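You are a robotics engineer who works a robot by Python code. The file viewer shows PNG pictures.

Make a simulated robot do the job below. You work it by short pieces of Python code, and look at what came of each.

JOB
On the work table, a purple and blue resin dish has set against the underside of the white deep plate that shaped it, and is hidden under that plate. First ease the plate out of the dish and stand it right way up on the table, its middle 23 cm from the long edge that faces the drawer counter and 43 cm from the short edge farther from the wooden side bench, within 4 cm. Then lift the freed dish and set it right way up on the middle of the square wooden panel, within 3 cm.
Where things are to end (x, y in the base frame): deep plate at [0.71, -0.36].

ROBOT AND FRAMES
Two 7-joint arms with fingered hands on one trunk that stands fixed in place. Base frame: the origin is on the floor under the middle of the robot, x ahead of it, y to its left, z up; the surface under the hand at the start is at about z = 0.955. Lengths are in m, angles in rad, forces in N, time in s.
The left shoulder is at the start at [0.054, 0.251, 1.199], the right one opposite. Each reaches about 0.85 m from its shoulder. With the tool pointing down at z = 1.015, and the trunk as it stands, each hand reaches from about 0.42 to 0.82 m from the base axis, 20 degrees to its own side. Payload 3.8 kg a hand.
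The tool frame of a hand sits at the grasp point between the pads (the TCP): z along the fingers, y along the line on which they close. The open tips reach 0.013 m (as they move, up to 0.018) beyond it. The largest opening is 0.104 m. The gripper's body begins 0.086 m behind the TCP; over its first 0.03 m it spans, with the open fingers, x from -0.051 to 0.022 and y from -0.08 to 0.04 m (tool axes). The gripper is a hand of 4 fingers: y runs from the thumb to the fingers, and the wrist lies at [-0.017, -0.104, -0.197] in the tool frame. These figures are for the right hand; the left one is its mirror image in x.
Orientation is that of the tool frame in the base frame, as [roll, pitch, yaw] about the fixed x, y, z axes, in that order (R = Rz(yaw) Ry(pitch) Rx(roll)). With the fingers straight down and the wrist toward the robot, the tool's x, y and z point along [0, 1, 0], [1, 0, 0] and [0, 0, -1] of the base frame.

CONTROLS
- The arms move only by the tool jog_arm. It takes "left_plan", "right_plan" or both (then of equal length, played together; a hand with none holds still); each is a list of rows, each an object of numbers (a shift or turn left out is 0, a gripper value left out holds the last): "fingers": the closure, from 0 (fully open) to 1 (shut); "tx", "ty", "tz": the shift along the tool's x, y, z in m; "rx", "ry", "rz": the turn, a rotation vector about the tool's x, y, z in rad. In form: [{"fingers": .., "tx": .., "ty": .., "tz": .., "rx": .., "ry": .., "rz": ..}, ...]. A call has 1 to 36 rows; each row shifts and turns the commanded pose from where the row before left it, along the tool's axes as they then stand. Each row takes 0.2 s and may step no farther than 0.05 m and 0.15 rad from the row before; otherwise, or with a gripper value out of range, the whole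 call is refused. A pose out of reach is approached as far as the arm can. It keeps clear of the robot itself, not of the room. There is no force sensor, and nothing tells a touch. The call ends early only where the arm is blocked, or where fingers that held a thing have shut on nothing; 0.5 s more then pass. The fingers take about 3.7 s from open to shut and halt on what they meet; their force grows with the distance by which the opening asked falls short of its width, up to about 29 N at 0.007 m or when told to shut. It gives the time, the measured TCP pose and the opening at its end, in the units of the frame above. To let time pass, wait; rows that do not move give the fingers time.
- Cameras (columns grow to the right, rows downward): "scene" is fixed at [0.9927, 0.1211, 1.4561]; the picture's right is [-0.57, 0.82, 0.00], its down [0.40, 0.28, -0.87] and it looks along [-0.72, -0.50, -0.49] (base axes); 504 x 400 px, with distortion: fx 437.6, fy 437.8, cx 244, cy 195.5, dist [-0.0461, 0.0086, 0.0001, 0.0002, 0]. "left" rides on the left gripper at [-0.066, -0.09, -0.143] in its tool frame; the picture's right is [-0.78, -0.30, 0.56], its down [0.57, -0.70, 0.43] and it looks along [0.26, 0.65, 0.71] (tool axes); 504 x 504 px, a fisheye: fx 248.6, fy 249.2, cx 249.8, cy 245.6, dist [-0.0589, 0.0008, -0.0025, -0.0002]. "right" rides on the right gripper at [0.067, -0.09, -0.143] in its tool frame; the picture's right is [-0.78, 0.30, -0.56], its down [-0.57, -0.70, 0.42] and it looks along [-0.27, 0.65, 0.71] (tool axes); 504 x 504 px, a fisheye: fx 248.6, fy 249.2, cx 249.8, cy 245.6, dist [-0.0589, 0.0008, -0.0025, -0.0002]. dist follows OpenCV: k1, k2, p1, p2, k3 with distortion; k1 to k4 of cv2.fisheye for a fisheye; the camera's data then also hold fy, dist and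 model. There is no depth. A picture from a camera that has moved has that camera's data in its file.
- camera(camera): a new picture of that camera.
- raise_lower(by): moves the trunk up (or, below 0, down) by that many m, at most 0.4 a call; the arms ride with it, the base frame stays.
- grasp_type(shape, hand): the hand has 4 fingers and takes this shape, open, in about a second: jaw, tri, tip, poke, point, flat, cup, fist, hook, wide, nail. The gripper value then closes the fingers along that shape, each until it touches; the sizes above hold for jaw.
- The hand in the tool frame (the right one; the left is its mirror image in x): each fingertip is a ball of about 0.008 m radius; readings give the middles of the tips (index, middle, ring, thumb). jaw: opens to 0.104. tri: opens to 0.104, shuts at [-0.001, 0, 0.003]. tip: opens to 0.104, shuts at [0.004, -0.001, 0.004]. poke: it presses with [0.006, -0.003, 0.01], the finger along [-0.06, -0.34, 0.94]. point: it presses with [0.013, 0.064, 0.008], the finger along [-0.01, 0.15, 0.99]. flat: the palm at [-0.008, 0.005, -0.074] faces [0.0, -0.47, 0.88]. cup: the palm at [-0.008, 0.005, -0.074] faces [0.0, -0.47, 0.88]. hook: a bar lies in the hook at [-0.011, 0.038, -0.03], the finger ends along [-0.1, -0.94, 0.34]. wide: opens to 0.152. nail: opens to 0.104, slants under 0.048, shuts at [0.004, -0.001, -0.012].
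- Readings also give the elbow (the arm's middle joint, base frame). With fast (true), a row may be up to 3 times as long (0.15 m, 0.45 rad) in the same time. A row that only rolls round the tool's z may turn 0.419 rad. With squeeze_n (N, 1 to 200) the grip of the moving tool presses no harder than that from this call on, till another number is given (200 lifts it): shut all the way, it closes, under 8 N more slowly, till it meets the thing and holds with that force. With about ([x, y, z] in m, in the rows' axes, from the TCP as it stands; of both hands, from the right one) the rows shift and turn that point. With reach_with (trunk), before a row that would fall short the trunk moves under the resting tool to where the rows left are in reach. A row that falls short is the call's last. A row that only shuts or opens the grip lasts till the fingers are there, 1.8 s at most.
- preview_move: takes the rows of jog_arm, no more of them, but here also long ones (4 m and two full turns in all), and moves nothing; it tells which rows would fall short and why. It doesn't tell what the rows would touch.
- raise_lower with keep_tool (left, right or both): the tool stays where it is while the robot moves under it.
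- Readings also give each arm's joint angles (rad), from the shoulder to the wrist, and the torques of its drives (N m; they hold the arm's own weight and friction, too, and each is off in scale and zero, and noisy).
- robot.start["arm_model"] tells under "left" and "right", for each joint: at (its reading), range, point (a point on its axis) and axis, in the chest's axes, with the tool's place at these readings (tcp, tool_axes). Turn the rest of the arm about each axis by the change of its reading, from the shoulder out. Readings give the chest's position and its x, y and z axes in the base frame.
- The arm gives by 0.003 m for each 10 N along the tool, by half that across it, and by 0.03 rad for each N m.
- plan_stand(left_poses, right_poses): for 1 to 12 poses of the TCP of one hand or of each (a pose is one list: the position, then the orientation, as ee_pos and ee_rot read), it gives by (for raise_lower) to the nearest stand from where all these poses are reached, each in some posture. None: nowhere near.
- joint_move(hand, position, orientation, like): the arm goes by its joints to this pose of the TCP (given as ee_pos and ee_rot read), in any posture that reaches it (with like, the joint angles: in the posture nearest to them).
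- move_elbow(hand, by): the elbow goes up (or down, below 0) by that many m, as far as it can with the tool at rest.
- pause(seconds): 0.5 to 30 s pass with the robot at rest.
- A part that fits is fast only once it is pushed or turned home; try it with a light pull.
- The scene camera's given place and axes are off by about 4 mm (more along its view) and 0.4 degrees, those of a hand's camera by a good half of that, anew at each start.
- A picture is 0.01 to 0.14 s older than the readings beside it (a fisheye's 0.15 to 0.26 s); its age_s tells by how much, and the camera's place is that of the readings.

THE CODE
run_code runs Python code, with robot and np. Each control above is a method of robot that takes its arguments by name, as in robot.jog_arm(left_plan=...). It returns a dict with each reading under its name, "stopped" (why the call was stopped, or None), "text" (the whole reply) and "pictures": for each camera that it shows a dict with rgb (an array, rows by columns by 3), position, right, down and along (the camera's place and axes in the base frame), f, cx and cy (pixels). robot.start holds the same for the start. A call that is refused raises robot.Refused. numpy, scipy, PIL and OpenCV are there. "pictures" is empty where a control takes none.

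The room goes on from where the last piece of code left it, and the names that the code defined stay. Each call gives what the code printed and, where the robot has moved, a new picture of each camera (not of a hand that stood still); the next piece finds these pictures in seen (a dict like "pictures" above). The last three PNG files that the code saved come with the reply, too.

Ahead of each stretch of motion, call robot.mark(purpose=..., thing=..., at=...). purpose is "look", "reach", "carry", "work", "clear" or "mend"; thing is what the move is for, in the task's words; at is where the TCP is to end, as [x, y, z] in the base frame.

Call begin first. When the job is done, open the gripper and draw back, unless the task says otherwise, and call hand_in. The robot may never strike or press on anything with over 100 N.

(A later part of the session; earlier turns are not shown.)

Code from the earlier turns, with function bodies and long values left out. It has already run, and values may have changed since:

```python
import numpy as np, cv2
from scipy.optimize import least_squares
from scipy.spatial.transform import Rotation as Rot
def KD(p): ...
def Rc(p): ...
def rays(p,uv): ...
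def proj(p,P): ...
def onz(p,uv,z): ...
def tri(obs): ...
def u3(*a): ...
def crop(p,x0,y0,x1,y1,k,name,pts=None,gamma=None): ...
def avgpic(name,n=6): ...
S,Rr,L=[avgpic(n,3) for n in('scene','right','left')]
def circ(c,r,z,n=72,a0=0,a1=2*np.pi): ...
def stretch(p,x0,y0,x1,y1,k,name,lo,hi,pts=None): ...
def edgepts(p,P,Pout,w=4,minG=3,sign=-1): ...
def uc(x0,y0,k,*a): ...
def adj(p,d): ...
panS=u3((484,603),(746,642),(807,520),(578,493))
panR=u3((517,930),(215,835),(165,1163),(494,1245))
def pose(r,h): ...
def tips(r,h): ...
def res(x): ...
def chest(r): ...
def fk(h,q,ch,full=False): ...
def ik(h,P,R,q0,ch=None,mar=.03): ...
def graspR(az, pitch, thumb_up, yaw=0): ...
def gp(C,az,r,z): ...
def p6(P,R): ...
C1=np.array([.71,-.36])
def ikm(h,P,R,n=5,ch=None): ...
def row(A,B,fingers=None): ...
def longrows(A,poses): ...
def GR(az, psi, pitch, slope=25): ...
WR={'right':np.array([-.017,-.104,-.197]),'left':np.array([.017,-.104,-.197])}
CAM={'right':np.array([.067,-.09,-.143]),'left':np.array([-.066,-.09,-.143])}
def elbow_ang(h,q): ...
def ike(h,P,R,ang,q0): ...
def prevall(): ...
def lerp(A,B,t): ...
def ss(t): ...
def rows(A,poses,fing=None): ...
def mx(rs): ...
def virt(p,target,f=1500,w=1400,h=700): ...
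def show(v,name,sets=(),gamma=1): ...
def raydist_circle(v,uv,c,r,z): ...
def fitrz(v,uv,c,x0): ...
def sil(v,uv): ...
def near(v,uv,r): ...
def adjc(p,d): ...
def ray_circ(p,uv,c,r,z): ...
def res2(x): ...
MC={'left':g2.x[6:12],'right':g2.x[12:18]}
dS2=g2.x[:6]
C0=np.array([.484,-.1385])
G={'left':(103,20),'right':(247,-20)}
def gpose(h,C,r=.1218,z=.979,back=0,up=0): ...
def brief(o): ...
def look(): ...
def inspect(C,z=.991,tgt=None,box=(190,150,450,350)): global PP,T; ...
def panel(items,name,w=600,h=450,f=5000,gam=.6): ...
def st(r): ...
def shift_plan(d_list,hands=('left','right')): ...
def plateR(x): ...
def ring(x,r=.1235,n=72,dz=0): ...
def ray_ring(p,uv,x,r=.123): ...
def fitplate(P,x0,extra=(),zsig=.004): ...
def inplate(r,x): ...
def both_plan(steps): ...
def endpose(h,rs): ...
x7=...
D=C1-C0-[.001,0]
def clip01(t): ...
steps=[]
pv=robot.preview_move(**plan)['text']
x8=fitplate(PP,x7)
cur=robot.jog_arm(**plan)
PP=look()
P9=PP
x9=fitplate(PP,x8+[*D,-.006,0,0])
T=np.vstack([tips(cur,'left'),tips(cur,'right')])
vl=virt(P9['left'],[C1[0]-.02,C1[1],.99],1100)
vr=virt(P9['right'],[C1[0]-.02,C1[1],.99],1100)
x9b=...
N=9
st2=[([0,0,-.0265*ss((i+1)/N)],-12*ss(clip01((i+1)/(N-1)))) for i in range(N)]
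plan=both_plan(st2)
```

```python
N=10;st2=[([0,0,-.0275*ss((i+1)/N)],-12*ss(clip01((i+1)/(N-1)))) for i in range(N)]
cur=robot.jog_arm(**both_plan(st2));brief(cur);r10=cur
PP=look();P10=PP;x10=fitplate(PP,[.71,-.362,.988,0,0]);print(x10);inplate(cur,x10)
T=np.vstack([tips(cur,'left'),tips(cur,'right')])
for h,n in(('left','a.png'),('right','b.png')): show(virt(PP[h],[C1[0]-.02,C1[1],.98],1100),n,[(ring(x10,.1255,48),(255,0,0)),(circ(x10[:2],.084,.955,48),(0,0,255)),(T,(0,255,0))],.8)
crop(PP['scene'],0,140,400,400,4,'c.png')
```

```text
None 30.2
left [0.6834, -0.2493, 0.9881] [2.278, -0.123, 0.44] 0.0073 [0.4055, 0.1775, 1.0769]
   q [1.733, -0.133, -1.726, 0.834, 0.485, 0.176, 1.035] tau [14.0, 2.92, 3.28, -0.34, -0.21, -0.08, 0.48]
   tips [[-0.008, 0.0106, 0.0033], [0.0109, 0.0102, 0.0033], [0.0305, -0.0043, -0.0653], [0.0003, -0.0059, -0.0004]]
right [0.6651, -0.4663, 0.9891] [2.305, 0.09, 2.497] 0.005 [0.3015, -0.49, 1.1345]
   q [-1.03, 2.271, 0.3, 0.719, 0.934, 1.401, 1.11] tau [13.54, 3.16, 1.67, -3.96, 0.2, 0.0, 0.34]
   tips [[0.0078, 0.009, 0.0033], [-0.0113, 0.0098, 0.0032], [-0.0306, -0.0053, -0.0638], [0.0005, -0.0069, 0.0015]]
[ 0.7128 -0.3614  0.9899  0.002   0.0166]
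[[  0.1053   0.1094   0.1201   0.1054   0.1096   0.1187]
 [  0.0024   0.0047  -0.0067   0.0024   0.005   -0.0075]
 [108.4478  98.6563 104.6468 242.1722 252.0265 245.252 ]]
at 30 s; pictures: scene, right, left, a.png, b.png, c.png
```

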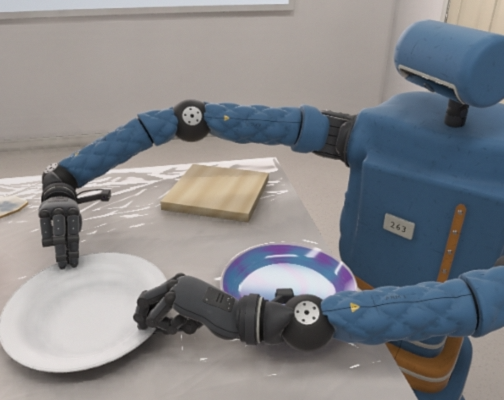

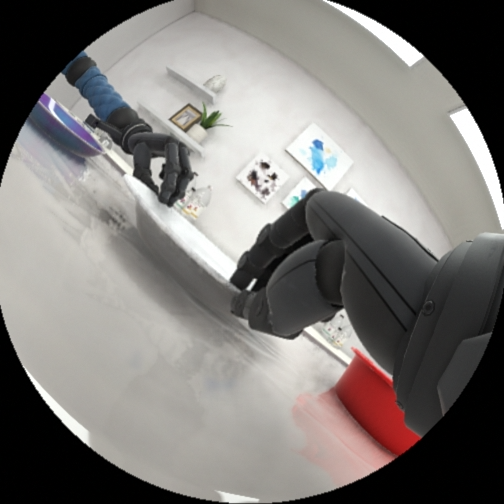

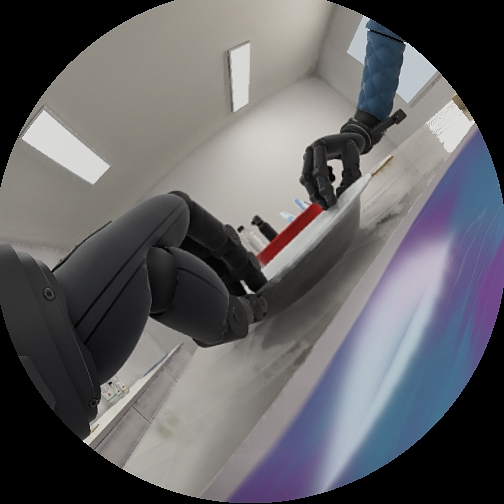

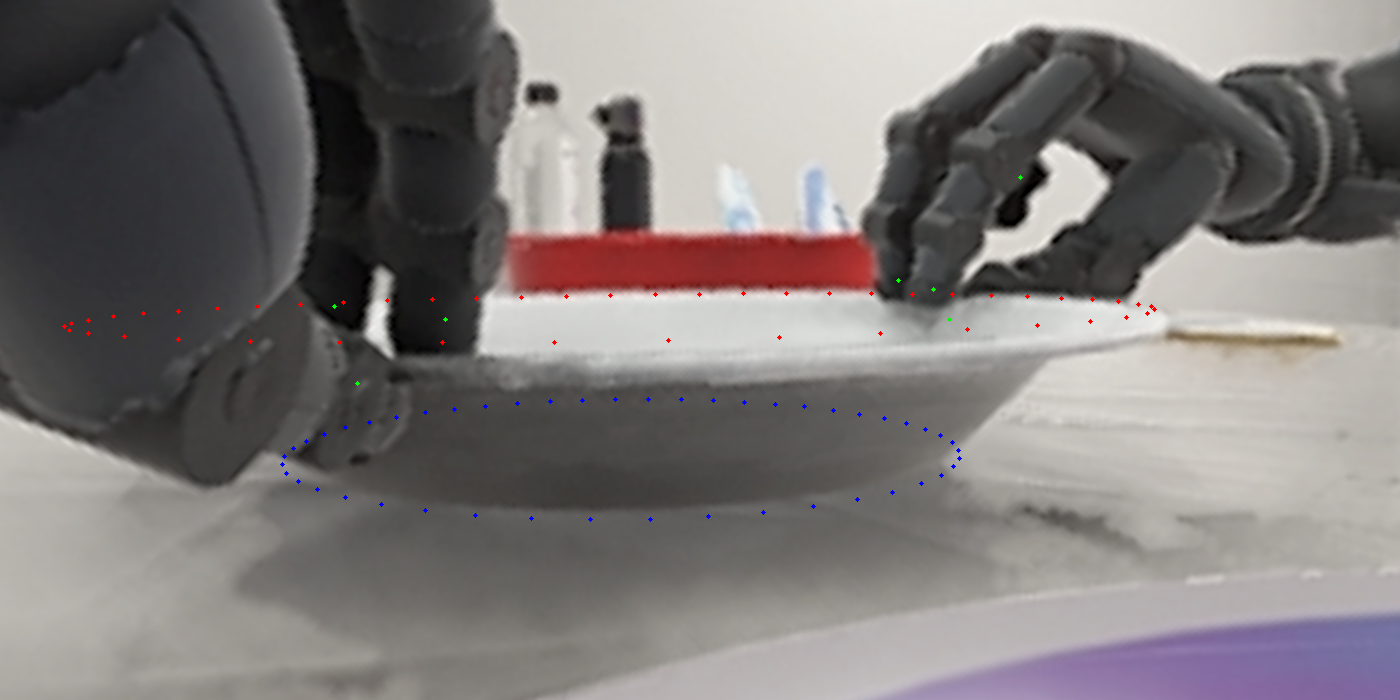

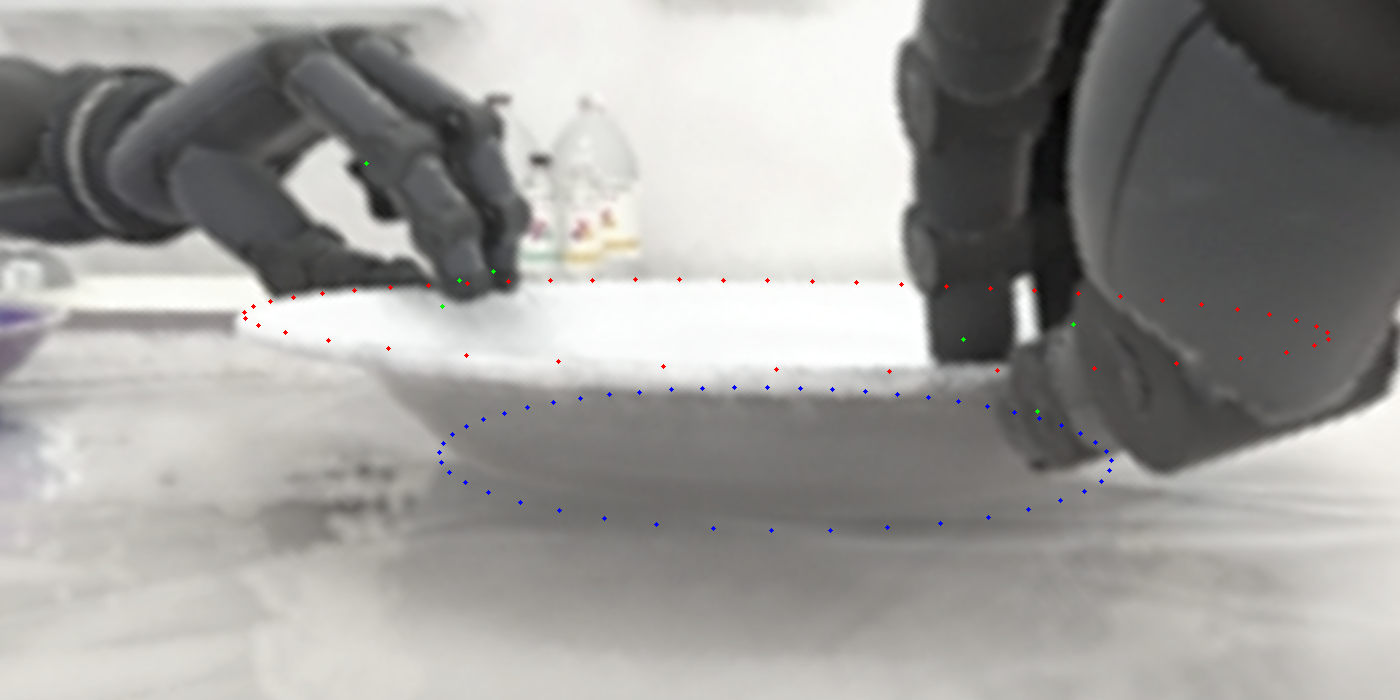

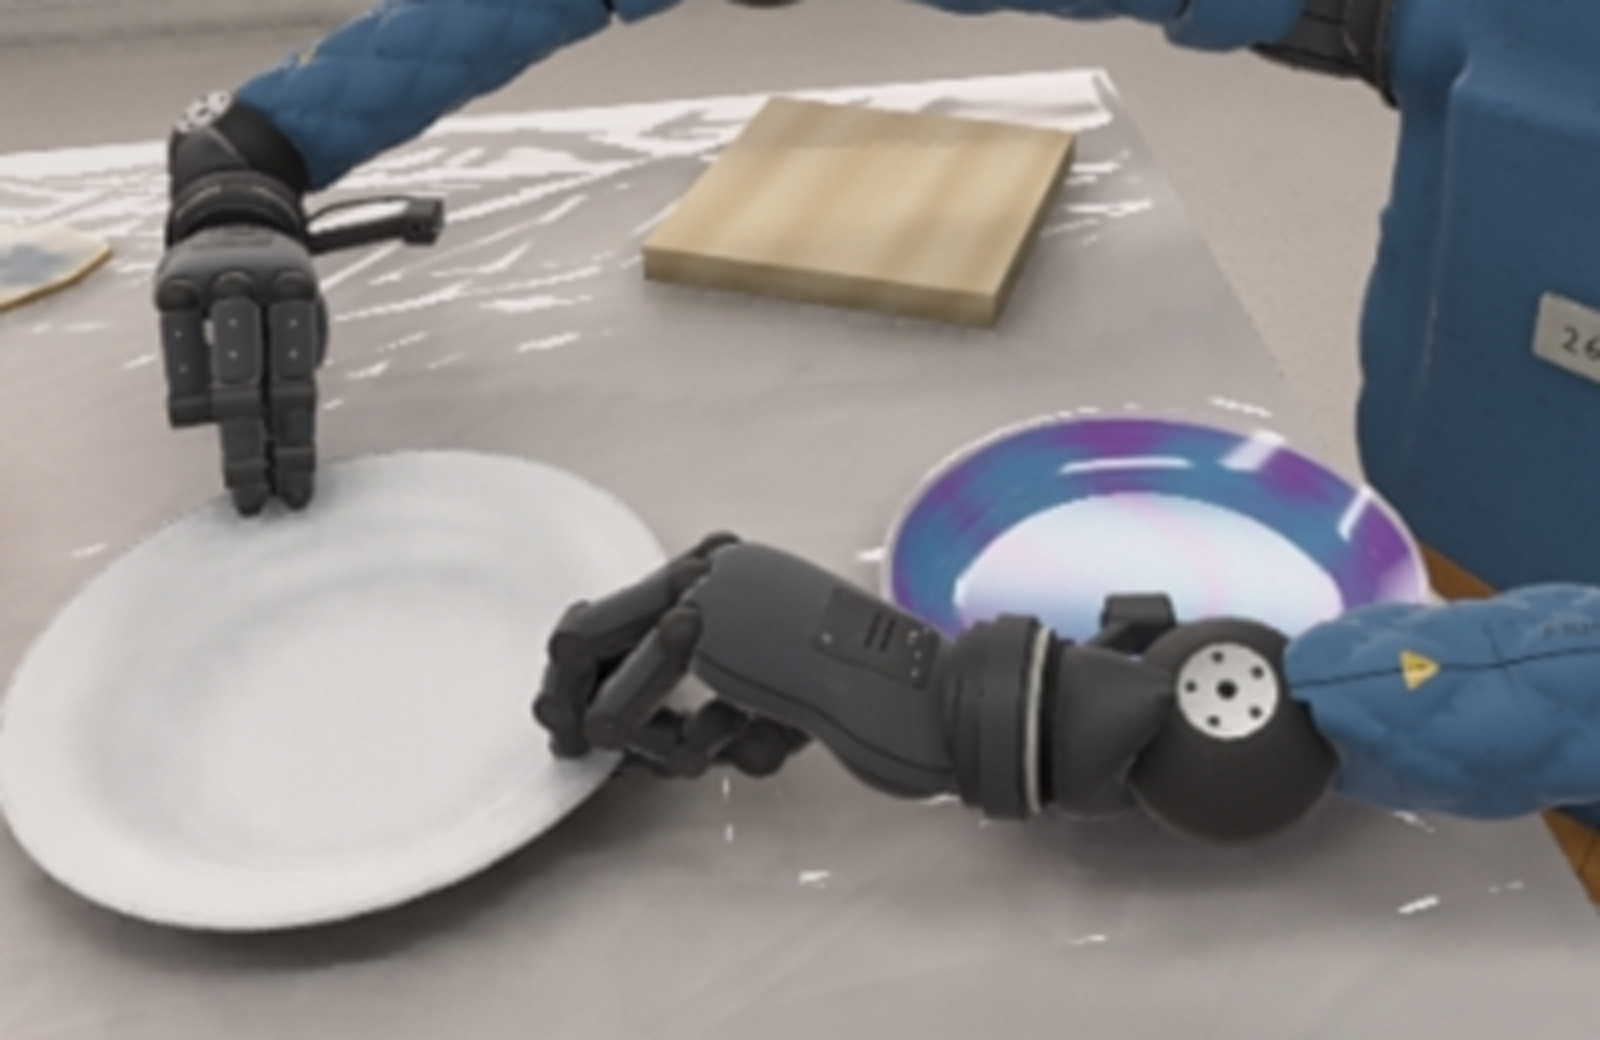

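```python
from scipy.interpolate import PchipInterpolator
C2=onz(adj(S,dS2),panS,.9735).mean(0)[:2];print('panel',C2,onz(adjc(Rr,MC['right']),panR,.9735).mean(0))
q=onz(P10['scene'],uc(0,140,4,(882,570),(920,490),(1020,428),(1120,413),(1250,430),(1360,490),(1428,580)),.982)
ff=least_squares(lambda x:np.hypot(q[:,0]-x[0],q[:,1]-x[1])-x[2],[*C0,.11]);print('dish',ff.x)
CD=np.array([.485,-.1385])
def dpose(az,C,dz=0,back=0,pitch=54,r=.1035,z=.976):
    R=GR(az,0,pitch,48);return gp(C,az,r,z+dz)-R[:,2]*back,R
def spline(keys,ts,N):
    R0=keys[0][1];Y=np.array([np.r_[P,Rot.from_matrix(R@R0.T).as_rotvec()] for P,R in keys])
    f=PchipInterpolator(np.r_[ts[0]-1,ts,ts[-1]+1],np.vstack([Y[0],Y,Y[-1]]))
    return [(y[:3],Rot.from_rotvec(y[3:]).as_matrix()@R0) for y in f(np.linspace(ts[0],ts[-1],N+1)[1:])]
CH=chest(cur)
def leave(h,az):
    A=pose(cur,h);b=sum(G[h])
    return spline([A,(A[0]+gp([0,0],b,.014,.004),A[1]),(A[0]+gp([0,0],b,.05,.03),A[1]),lerp((A[0]+gp([0,0],b,.05,.06),A[1]),dpose(az,CD,.045,.03),.5),dpose(az,CD,.012,.05),dpose(az,CD,0,.032)],[0,2,4.5,9,14,17],17)
for h,opts in(('left',[(85,65),(80,55),(85,55)]),('right',[(260,240),(255,230),(260,230)])):
  for a0,a1 in opts:
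    ps=leave(h,a0)+[dpose(a0,CD),dpose(a0,CD,.04)]+[dpose(a0+(a1-a0)*k,CD+(C2-CD)*k,.045) for k in np.linspace(.1,1,10)]+[dpose(a1,C2,.0185),dpose(a1,C2,.0185,.04),dpose(a1,C2,.07,.06)]
    print(h,a0,a1,robot.preview_move(**{h+'_plan':longrows(pose(cur,h),ps)})['text'].split('\n')[0][:200])
    q=np.array(cur[h+'_joint angles'])
    for i,p_ in enumerate(ps):
        q,e=ik(h,*p_,q)
        if i in(8,17,23,29):print('    ',i,np.round(q,2),round(e,4),elbow_ang(h,q)[1],p_[0]+p_[1]@WR[h])
```

```text
panel [ 0.2751 -0.4478] [ 0.2802 -0.4429  0.9735]
dish [ 0.4887 -0.1376  0.1112]
left 85 65 every row is in reach
     8 [ 2.12  0.35 -1.99  1.53  0.53  0.32  1.25] 0.0 [0.3843 0.3357 1.1874] [0.5509 0.0957 1.1236]
     17 [ 2.16  0.51 -2.17  1.73  0.41  0.59  1.25] 0.0 [0.3649 0.386  1.1868] [0.5284 0.1623 1.0742]
     23 [ 2.19  0.13 -1.99  1.66  0.5   0.46  1.35] 0.0 [0.3866 0.2653 1.2131] [ 0.475  -0.0045  1.1192]
     29 [ 2.05 -0.37 -1.88  1.23  0.32  0.49  1.52] 0.0 [0.369  0.1063 1.1636] [ 0.4188 -0.18    1.0927]
left 80 55 left hand would fall short: row 29, 30, 31, 32 (row 29: joint 2 at its end (1 is at the shoulder); short by 0.017 m and 0.017 rad; no clear posture reaches the last pose from here; it does with the to
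     8 [ 2.12  0.33 -2.01  1.46  0.5   0.41  1.28] 0.0 [0.3866 0.3271 1.1876] [0.5651 0.0957 1.124 ]
     17 [ 2.14  0.46 -2.17  1.6   0.36  0.74  1.28] 0.0 [0.3738 0.3694 1.183 ] [0.5544 0.1574 1.0742]
     23 [ 2.17  0.05 -2.03  1.46  0.43  0.7   1.39] 0.0 [0.3901 0.2399 1.2053] [ 0.5119 -0.0193  1.1192]
     29 [ 1.76 -0.37 -1.57  1.06 -0.41  0.74  1.86] 0.0189 [0.3786 0.105  1.0878] [ 0.4631 -0.209   1.0927]
left 85 55 left hand would fall short: row 29, 30, 31, 32 (row 29: joint 2 at its end (1 is at the shoulder); short by 0.016 m and 0.017 rad; no clear posture reaches the last pose from here; it does with the to
     8 [ 2.12  0.35 -1.99  1.53  0.53  0.32  1.25] 0.0 [0.3843 0.3357 1.1874] [0.5509 0.0957 1.1236]
     17 [ 2.16  0.51 -2.17  1.73  0.41  0.59  1.25] 0.0 [0.3649 0.386  1.1868] [0.5284 0.1623 1.0742]
     23 [ 2.18  0.08 -2.02  1.53  0.46  0.62  1.37] 0.0 [0.3884 0.2484 1.21  ] [ 0.4998 -0.0139  1.1192]
     29 [ 1.76 -0.37 -1.57  1.06 -0.41  0.74  1.86] 0.0189 [0.3786 0.105  1.0878] [ 0.4631 -0.209   1.0927]
right 260 240 every row is in reach
     8 [-0.32  2.2  -0.03  1.43  0.63  1.24  1.1 ] 0.0 [ 0.2059 -0.514   1.2369] [ 0.4764 -0.5769  1.1261]
     17 [-0.33  2.26  0.02  1.91  0.59  0.98  0.93] 0.0 [ 0.2164 -0.4996  1.2522] [ 0.4491 -0.4403  1.0742]
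     23 [ 0.37  2.35 -0.86  1.98  0.49  1.33  0.89] 0.0 [ 0.0698 -0.4963  1.2985] [ 0.2923 -0.5841  1.1192]
     29 [ 0.55  2.31 -1.43  1.62  0.38  1.7   0.74] 0.0 [ 0.0223 -0.5095  1.2714] [ 0.1382 -0.7191  1.0927]
right 255 230 every row is in reach
     8 [-0.25  2.18 -0.09  1.5   0.64  1.18  1.09] 0.0 [ 0.1926 -0.5171  1.2411] [ 0.4628 -0.5726  1.1259]
     17 [-0.23  2.23 -0.05  2.02  0.63  0.86  0.91] 0.0 [ 0.1951 -0.5085  1.2535] [ 0.4229 -0.436   1.0742]
     23 [ 0.46  2.43 -0.98  2.1   0.55  1.23  0.86] 0.0 [ 0.0425 -0.4821  1.3099] [ 0.255  -0.5702  1.1192]
     29 [ 0.7   2.42 -1.55  1.77  0.41  1.56  0.78] 0.0 [-0.0194 -0.4878  1.2805] [ 0.0931 -0.6912  1.0927]
right 260 230 every row is in reach
     8 [-0.32  2.2  -0.03  1.43  0.63  1.24  1.1 ] 0.0 [ 0.2059 -0.514   1.2369] [ 0.4764 -0.5769  1.1261]
     17 [-0.33  2.26  0.02  1.91  0.59  0.98  0.93] 0.0 [ 0.2164 -0.4996  1.2522] [ 0.4491 -0.4403  1.0742]
     23 [ 0.43  2.4  -0.94  2.06  0.54  1.27  0.87] 0.0 [ 0.0526 -0.4865  1.3072] [ 0.2672 -0.5754  1.1192]
     29 [ 0.64  2.42 -1.55  1.77  0.44  1.58  0.73] 0.0 [-0.0073 -0.4876  1.287 ] [ 0.0931 -0.6912  1.0927]
at 30 s; pictures: scene
```

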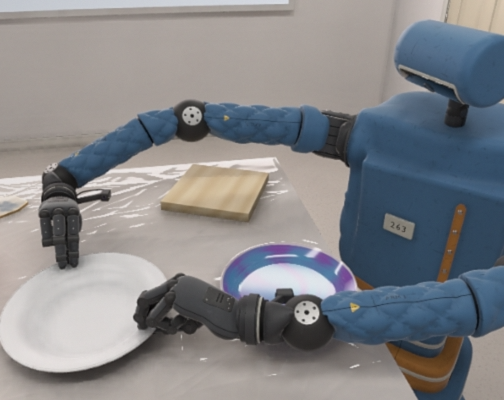

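```python
C2=np.array([.279,-.444]);AZ={'left':(82,69),'right':(259,246)}
plan={}
for h in G:
    A=pose(cur,h);b=sum(G[h])
    ps=spline([A,(A[0]+gp([0,0],b,.016,.003),A[1]),(A[0]+gp([0,0],b,.045,.026),A[1])],[0,2.3,5],5)
    plan[h+'_plan']=[{'fingers':.76}]+rows(A,ps)
robot.mark(purpose="clear",thing="white deep plate",at=[float(v) for v in ps[-1][0]])
cur=robot.jog_arm(**plan);brief(cur);r11=cur
P11=look();x11=fitplate(P11,[.71,-.362,.988,0,0]);print(x11)
if cur['stopped'] is None and np.linalg.norm(x11[:2]-x10[:2])<.008 and abs(x11[3:]).max()<.04:
    plan={}
    for h in G:
        A=pose(cur,h);az=AZ[h][0]
        ps=spline([A,lerp((A[0]+[0,0,.035],A[1]),dpose(az,CD,.045,.03),.4),dpose(az,CD,.014,.052),dpose(az,CD,.002,.032)],[0,5,11,14],14)
        plan[h+'_plan']=rows(A,ps,[.76]*9+[.81]*5);print(mx(plan[h+'_plan']))
        print([(round(np.linalg.norm((P+R@[0,-.021,.003])[:2]-CD),3),round((P+R@[0,-.021,.003])[2],3)) for P,R in ps])
    pv=robot.preview_move(**plan)['text'];print(pv)
    if pv.startswith('every'):
        robot.mark(purpose="reach",thing="resin dish",at=[float(v) for v in dpose(259,CD)[0]])
        cur=robot.jog_arm(**plan);brief(cur);r12=cur
        def inspectD(C,z=.9815,box=(190,150,450,350)):
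            global PP,T
            PP=look();T=np.vstack([tips(cur,'left'),tips(cur,'right')]);print(np.c_[np.linalg.norm(T[:,:2]-C,axis=1),T[:,2]].T)
            for h,n in(('left','a.png'),('right','b.png')): show(virt(PP[h],[C[0]-.01,C[1],z-.005],1200),n,[(circ(C,.11,z,48),(255,0,0)),(T,(0,255,0))],.75)
            crop(PP['scene'],*box,5,'c.png',proj(PP['scene'],circ(C,.11,z,48)))
        inspectD(CD);P12=PP
```

```text
None 33.4
left [0.6579, -0.2108, 1.0122] [2.289, -0.122, 0.436] 0.0255 [0.4105, 0.2443, 1.0881]
   q [1.766, 0.072, -1.658, 1.183, 0.48, 0.016, 1.009] tau [16.12, 2.09, 6.69, 0.36, -0.17, 0.6, 0.53]
   tips [[-0.0095, 0.0196, 0.0041], [0.0113, 0.0202, 0.0035], [0.0302, -0.0072, -0.0538], [-0.0004, -0.0204, 0.0032]]
right [0.635, -0.4997, 1.0168] [2.322, 0.081, 2.502] 0.0254 [0.2753, -0.5044, 1.1532]
   q [-0.915, 2.204, 0.239, 0.726, 0.859, 1.459, 1.171] tau [14.66, 4.83, 3.17, -4.07, 1.14, 0.28, 0.07]
   tips [[0.0084, 0.0211, 0.0042], [-0.0106, 0.021, 0.004], [-0.0294, -0.0071, -0.0539], [0.0003, -0.0203, 0.0031]]
[ 0.7107 -0.3678  0.9876  0.0446  0.0217]
at 33 s; pictures: scene, right, left
```

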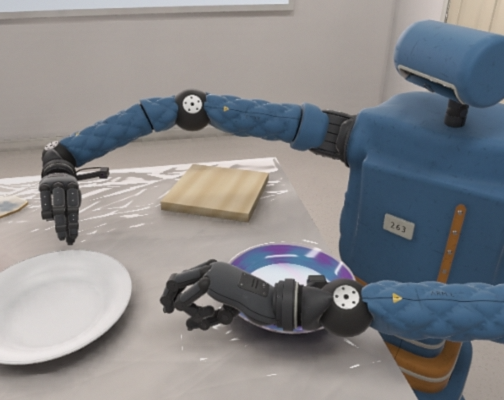

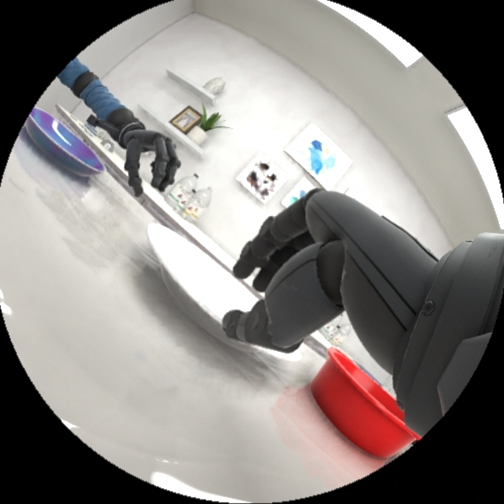

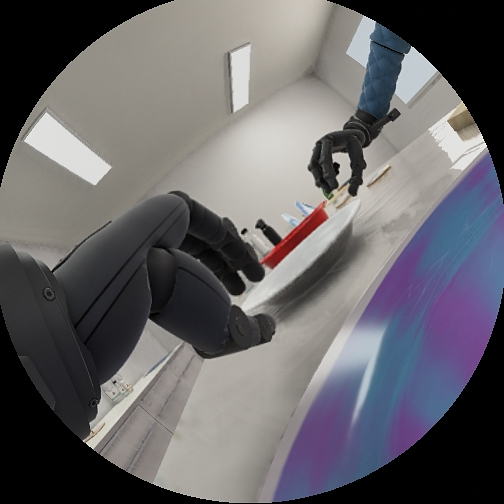

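```python
q=onz(P11['scene'],[(132,285),(70,251),(20,363),(100,338),(0,274),(120,262)],.987)
ff=least_squares(lambda x:np.hypot(q[:,0]-x[0],q[:,1]-x[1])-.1255,[.75,-.37]);print(ff.x,ff.fun)
x11=fitplate(P11,[*ff.x,.987,0,0],zsig=.001);print(x11,np.linalg.norm(x11[:2]-C1))
T=np.vstack([tips(cur,'left'),tips(cur,'right')])
for h,n in(('left','a.png'),('right','b.png')): show(virt(P11[h],[x11[0]-.02,x11[1],.98],1400),n,[(ring(x11,.1255,48),(255,0,0)),(circ(x11[:2],.084,.955,48),(0,0,255)),(T,(0,255,0))],1)
crop(P11['scene'],0,140,400,400,4,'c.png',np.vstack([proj(P11['scene'],ring(x11,.1255,48)),proj(P11['scene'],circ(CD,.11,.9815,48))]))
print(cur['text'])
```

```text
[ 0.7375 -0.4182] [-0.0015 -0.0007 -0.0018  0.0014 -0.      0.0004]
[ 0.7384 -0.4211  0.9869  0.0025  0.0051] 0.06735142379109978
clock: 33.4
left_ee_pos: [0.6579, -0.2108, 1.0122]
left_ee_rot: [2.289, -0.122, 0.436]
left_gripper_width: 0.0255
left_shape: tri
left_fingertips: [[-0.0095, 0.0196, 0.0041], [0.0113, 0.0202, 0.0035], [0.0302, -0.0072, -0.0538], [-0.0004, -0.0204, 0.0032]]
left_joint angles: [1.766, 0.072, -1.658, 1.183, 0.48, 0.016, 1.009]
left_joint torques: [16.12, 2.09, 6.69, 0.36, -0.17, 0.6, 0.53]
left_elbow: [0.4105, 0.2443, 1.0881]
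right_ee_pos: [0.635, -0.4997, 1.0168]
right_ee_rot: [2.322, 0.081, 2.502]
right_gripper_width: 0.0254
right_shape: tri
right_fingertips: [[0.0084, 0.0211, 0.0042], [-0.0106, 0.021, 0.004], [-0.0294, -0.0071, -0.0539], [0.0003, -0.0203, 0.0031]]
right_joint angles: [-0.915, 2.204, 0.239, 0.726, 0.859, 1.459, 1.171]
right_joint torques: [14.66, 4.83, 3.17, -4.07, 1.14, 0.28, 0.07]
right_elbow: [0.2753, -0.5044, 1.1532]
left joints allow a turn about the tool's z of: [0.873, -2.269]
right joints allow a turn about the tool's z of: [1.745, -0.175]
trunk travel left (down, up): [-0.241, 0.515]
chest position: [0.0738, -0.0008, 1.0893]
chest axes: [[0.9825, 0.0003, -0.1862], [0.0, 1.0, 0.0018], [0.1862, -0.0018, 0.9825]]
at 33 s; pictures: a.png, b.png, c.png
```

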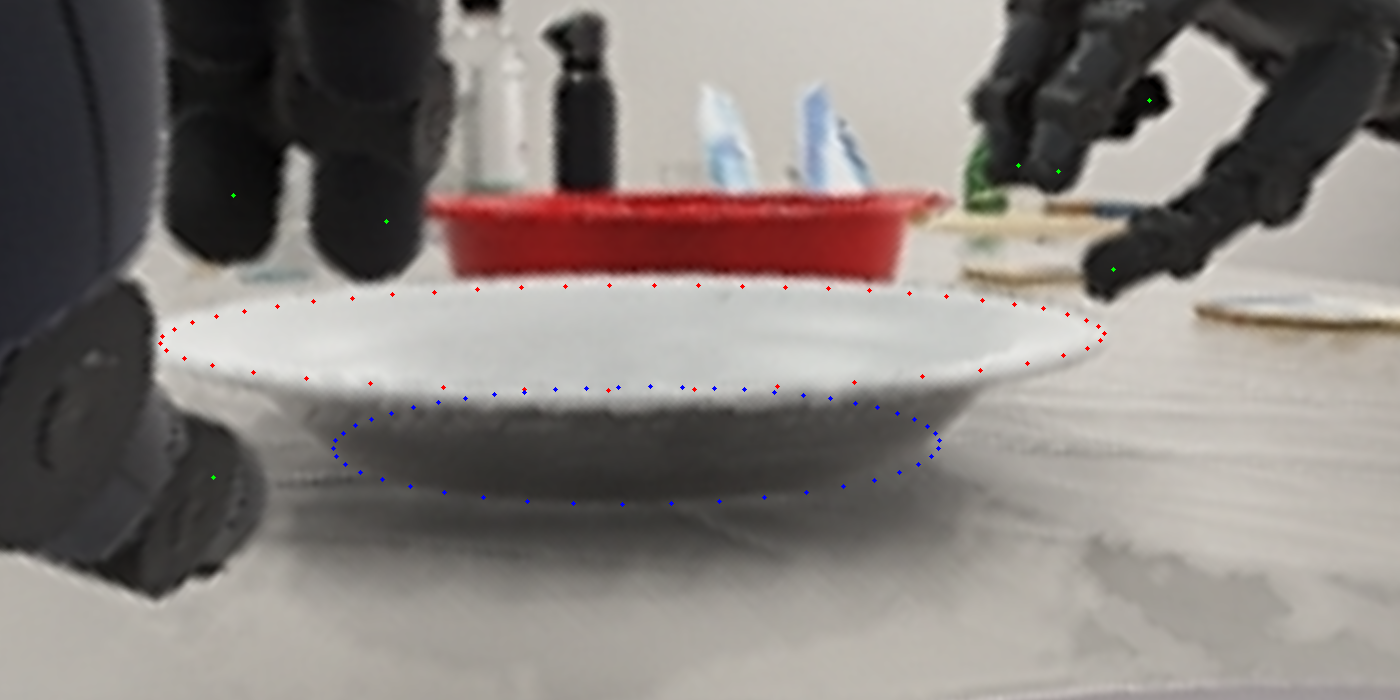

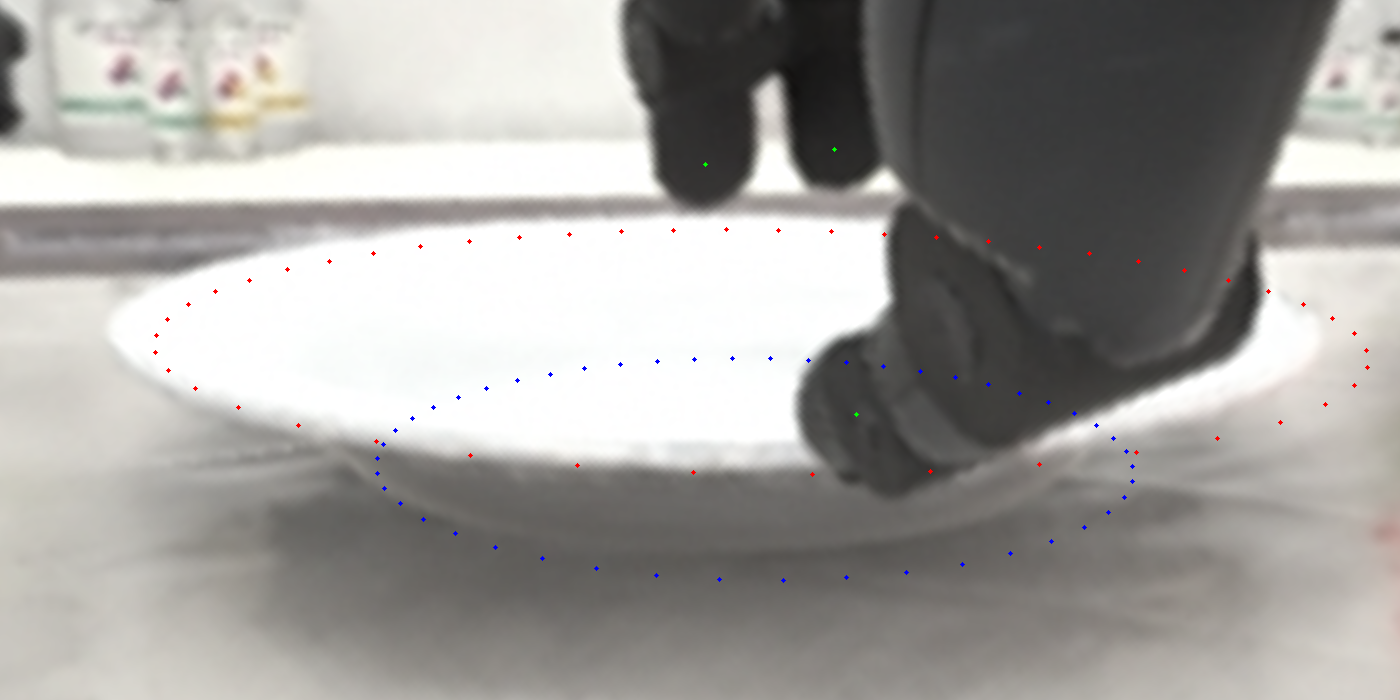

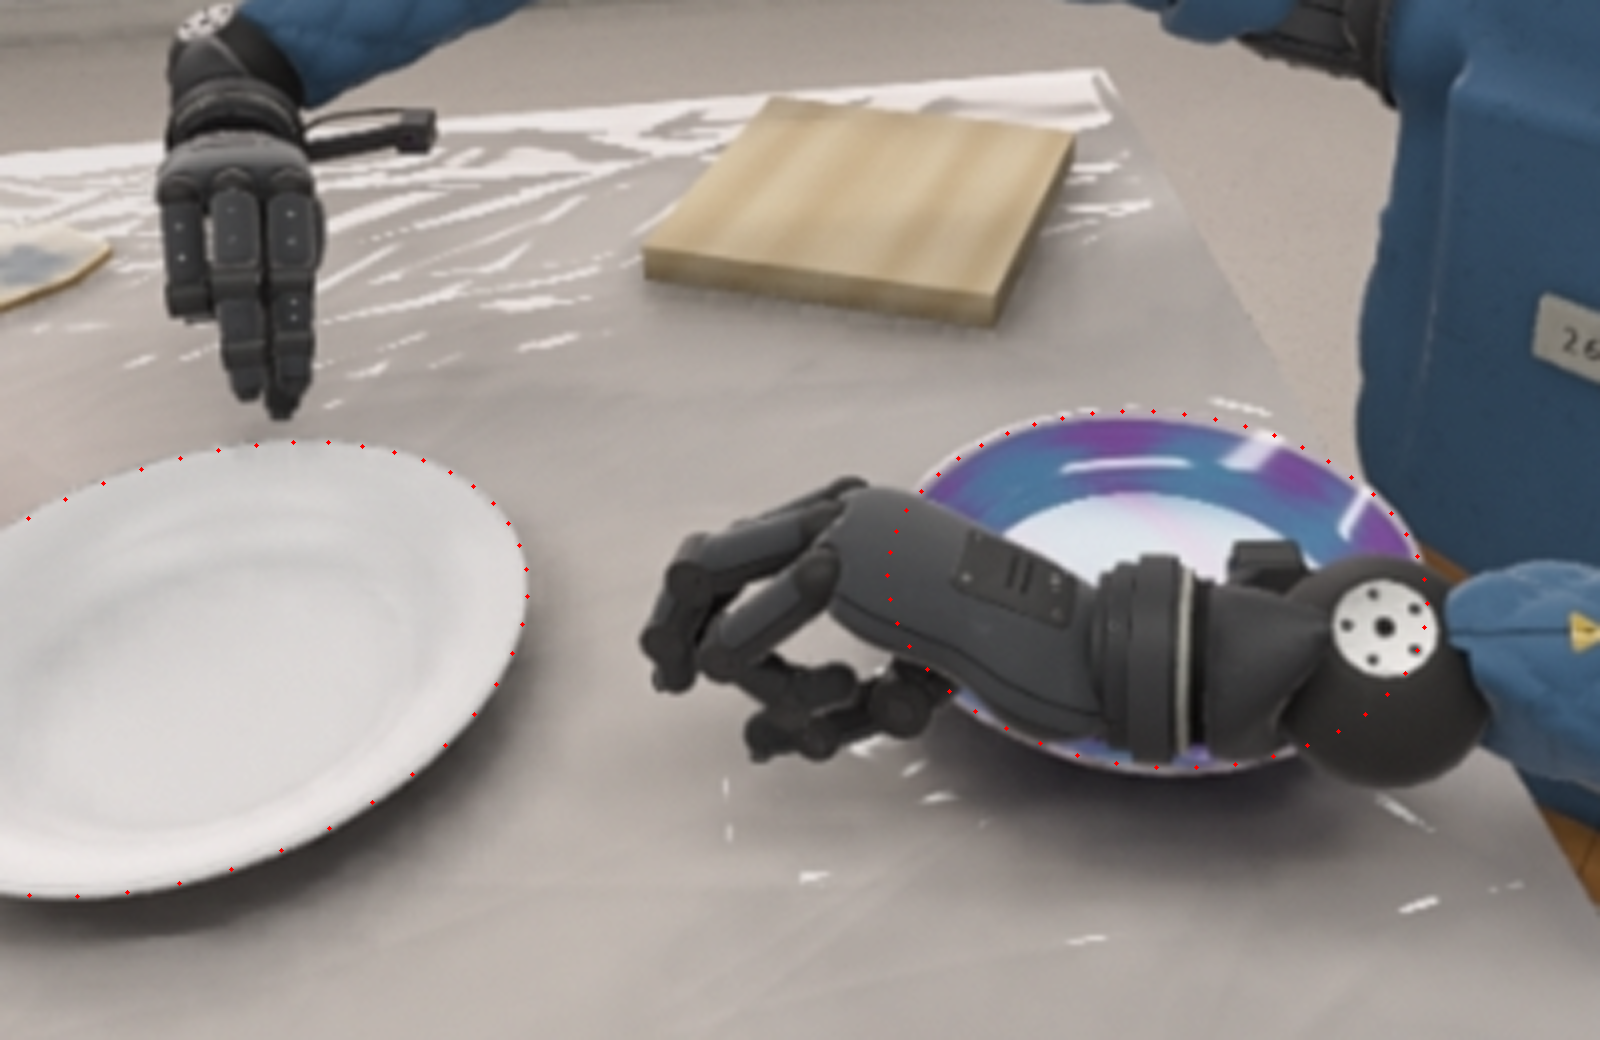

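```python
def fitflat(P,c0,z,r,cams=('scene','left','right'),sign=-1):
    c=np.array(c0,float)
    for w in(8,3):
        EE=[]
        for k in cams:
            p=P[k];az=np.arctan2(*(c-p['position'][:2])[::-1]);a0,a1=(0,2*np.pi) if k=='scene' else (az-1.9,az+1.9)
            A=circ(c,r+.0025,z,60,a0,a1);a=proj(p,A);tn=proj(p,circ(c,r+.0025,z,60,a0+.01,a1+.01))-a;n=np.c_[tn[:,1],-tn[:,0]];n/=np.linalg.norm(n,axis=1)[:,None]
            n*=np.sign(((a-proj(p,[*c,z]))*n).sum(1))[:,None]
            e=edgepts(p,A,p['position']+rays(p,a+n),w=w,sign=sign);gg=cv2.erode(p['rgb'].mean(2),np.ones((7,7)));H,W_=gg.shape
            EE.append(e[[8<u<W_-2 and 2<v<H-2 and gg[int(v),int(u)]>75 for u,v in e]] if len(e) else e)
        o=least_squares(lambda x:np.r_[np.concatenate([(ray_circ(P[k],e,x[:2],r,x[2])-.0022)/.0015 for k,e in zip(cams,EE) if len(e)]),(x[2]-z)/.001],[*c,z],loss='soft_l1',x_scale=.001);c=o.x[:2]
    return o.x,[len(e) for e in EE],np.std(o.fun)
PP=look();print(fitflat(P11,[.736,-.414],.9875,.123),fitflat(PP,[.736,-.414],.9875,.123))
for k in('scene','left','right'):print(k,fitflat(PP,[.736,-.414],.9875,.123,(k,)))
CP=fitflat(PP,[.736,-.414],.9875,.123)[0][:2]
for h,n in(('left','a.png'),('right','b.png')): show(virt(PP[h],[x11[0]-.02,x11[1],.98],1400),n,[(circ(CP,.1255,.988,48),(255,0,0)),(circ(CP,.084,.955,48),(0,0,255)),(T,(0,255,0))],1)
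```

```text
(array([ 0.7392, -0.4168,  0.9885]), [26, 27, 35], np.float64(0.8901052941850333)) (array([ 0.7392, -0.4166,  0.9885]), [26, 27, 35], np.float64(0.8964980575542593))
scene (array([ 0.7384, -0.4209,  0.9873]), [26], np.float64(0.21128916817903376))
left (array([ 0.7359, -0.4128,  0.9877]), [29], np.float64(0.43572751946919175))
right (array([ 0.7322, -0.4139,  0.989 ]), [38], np.float64(0.2692810730165347))
at 33 s; pictures: a.png, b.png
```

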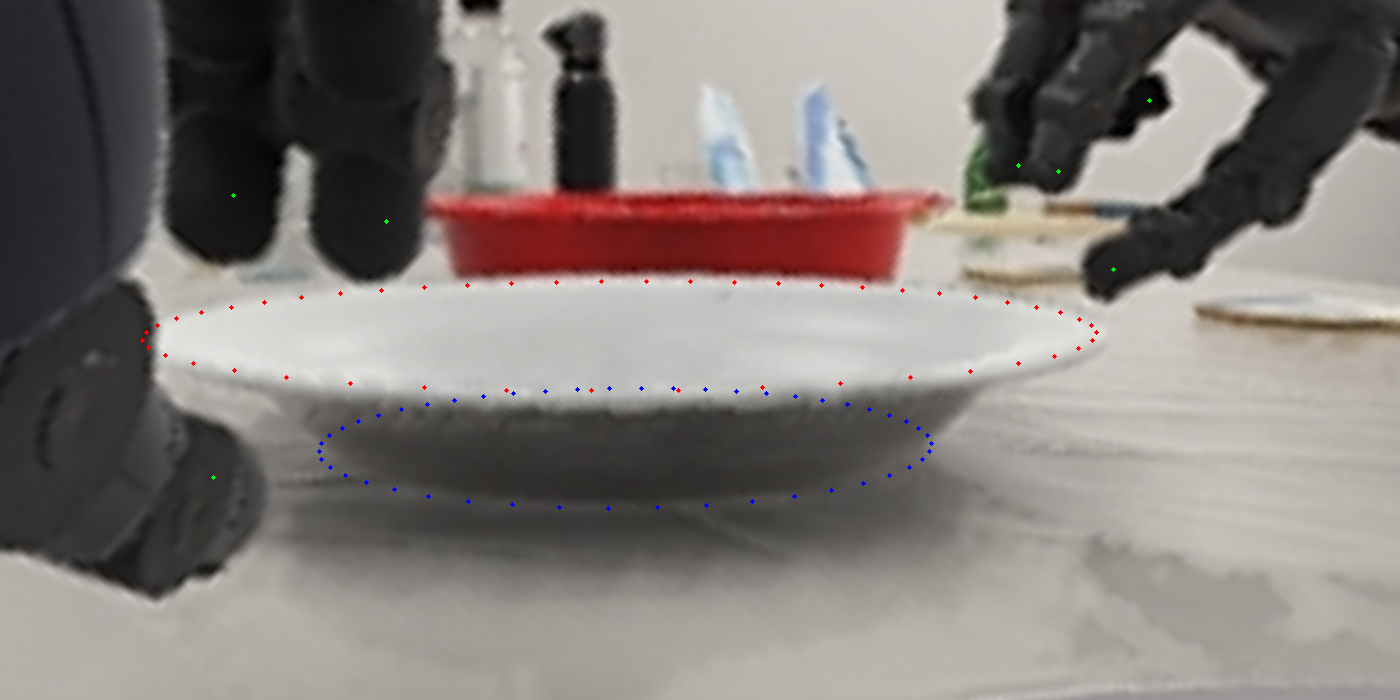

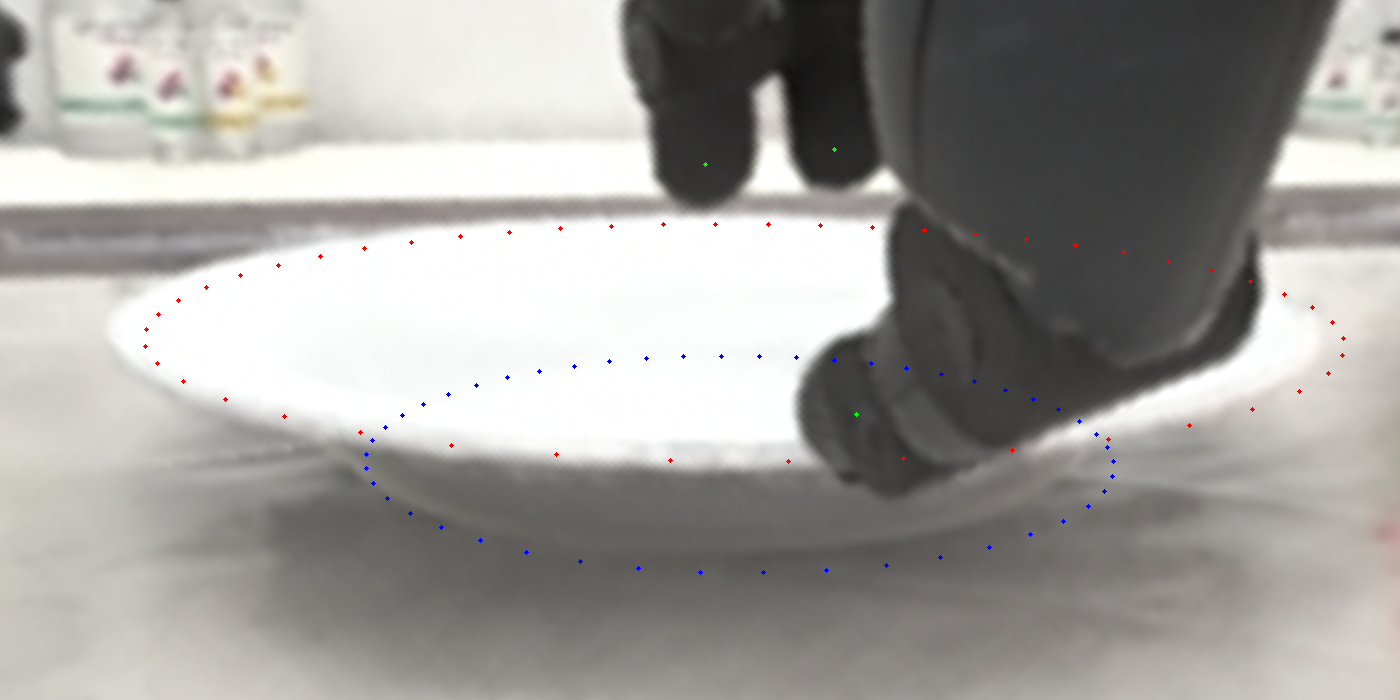

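```python
CP=np.array([.7345,-.414]);azp=np.degrees(np.arctan2(*(C1+[.001,0]-CP)[::-1]));print(azp)
Rd=GR(218,0,52,40);TH=np.array([.0003,-.0203,.0031])
def tpose(C,r,z): return gp(C,azp,r,z)-Rd@TH,Rd
A=pose(cur,'right')
psr=spline([A,lerp((A[0]+[0,0,.02],A[1]),tpose(CP,.06,1.02),.15),tpose(CP,.055,1.005),tpose(CP,.066,.975)],[0,3.5,10,14],14)
print([(round(np.linalg.norm((P+R@TH)[:2]-CP),3),round((P+R@TH)[2],3)) for P,R in psr])
print(psr[-1][0]+Rd@WR['right'],psr[-1][0]+Rd@CAM['right'])
Al=pose(cur,'left');az=AZ['left'][0]
psl=spline([Al,lerp((Al[0]+[0,0,.035],Al[1]),dpose(az,CD,.045,.03),.4),dpose(az,CD,.014,.052),dpose(az,CD,.002,.032)],[0,5,11,14],14)
print([(round(np.linalg.norm((P+R@TH)[:2]-CD),3),round((P+R@TH)[2],3)) for P,R in psl])
plan={'right_plan':rows(A,psr),'left_plan':rows(Al,psl)};print(mx(plan['right_plan']),mx(plan['left_plan']))
pv=robot.preview_move(**plan)['text'];print(pv)
if pv.startswith('every'):
    robot.mark(purpose="mend",thing="white deep plate",at=[float(v) for v in tpose(C1,.081,.975)[0]])
    cur=robot.jog_arm(**plan);brief(cur);r12=cur
    PP=look();P12=PP;print(fitflat(PP,[.736,-.416],.9875,.123,('scene',)),tips(cur,'right'))
    crop(PP['scene'],0,140,400,400,4,'c.png')
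    show(virt(PP['right'],tips(cur,'right')[3],800),'b.png',[(circ(CP,.1255,.988,48),(255,0,0))],1.5)
```

```text
113.51796167369233
[(np.float64(0.14), np.float64(1.004)), (np.float64(0.133), np.float64(1.012)), (np.float64(0.123), np.float64(1.019)), (np.float64(0.112), np.float64(1.02)), (np.float64(0.093), np.float64(1.019)), (np.float64(0.07), np.float64(1.017)), (np.float64(0.05), np.float64(1.015)), (np.float64(0.042), np.float64(1.012)), (np.float64(0.048), np.float64(1.009)), (np.float64(0.055), np.float64(1.005)), (np.float64(0.059), np.float64(0.998)), (np.float64(0.062), np.float64(0.988)), (np.float64(0.065), np.float64(0.979)), (np.float64(0.066), np.float64(0.975))]
[ 0.5698 -0.4836  1.0812] [ 0.5529 -0.3901  1.0472]
[(np.float64(0.175), np.float64(0.999)), (np.float64(0.161), np.float64(1.007)), (np.float64(0.143), np.float64(1.018)), (np.float64(0.124), np.float64(1.027)), (np.float64(0.111), np.float64(1.03)), (np.float64(0.102), np.float64(1.03)), (np.float64(0.101), np.float64(1.029)), (np.float64(0.111), np.float64(1.027)), (np.float64(0.128), np.float64(1.025)), (np.float64(0.143), np.float64(1.021)), (np.float64(0.149), np.float64(1.018)), (np.float64(0.146), np.float64(1.009)), (np.float64(0.14), np.float64(0.996)), (np.float64(0.137), np.float64(0.989))]
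(np.float64(0.029740379879195825), np.float64(0.05896201152176928)) (np.float64(0.034739087555595384), np.float64(0.08134002159116695))
every row is in reach
left fingertips at the last pose, as now bent (base frame): [[0.492, -0.035, 1.014], [0.511, -0.038, 1.014], [0.538, 0.015, 1.045], [0.505, -0.003, 0.99]]
right fingertips at the last pose, as now bent (base frame): [[0.728, -0.327, 0.999], [0.741, -0.342, 0.999], [0.707, -0.393, 1.028], [0.707, -0.354, 0.974]]
None 37.1
left [0.503, -0.0183, 1.0058] [2.51, 0.005, -0.143] 0.0255 [0.3534, 0.3931, 1.2038]
   q [2.224, 0.524, -2.182, 1.669, 0.36, 0.73, 1.34] tau [13.76, 2.67, 6.24, -1.33, 0.53, 0.35, 0.53]
   tips [[-0.0095, 0.0196, 0.0041], [0.0113, 0.0202, 0.0035], [0.0302, -0.0072, -0.0538], [-0.0004, -0.0204, 0.0032]]
right [0.7201, -0.3464, 0.9885] [2.478, 0.006, 2.234] 0.0254 [0.2905, -0.4757, 1.2019]
   q [-0.757, 2.337, 0.384, 1.292, 0.911, 0.6, 1.098] tau [15.91, 3.78, 5.45, -3.85, 0.67, 0.62, 0.08]
   tips [[0.0084, 0.0211, 0.0042], [-0.0106, 0.021, 0.004], [-0.0294, -0.0071, -0.0539], [0.0003, -0.0203, 0.0031]]
(array([ 0.7382, -0.4206,  0.9873]), [16], np.float64(0.5967591189562174)) [[ 0.73   -0.3279  0.9981]
 [ 0.7416 -0.343   0.9983]
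 [ 0.7075 -0.3933  1.0268]
 [ 0.7089 -0.3549  0.9736]]
at 37 s; pictures: scene, right, left, c.png, b.png
```

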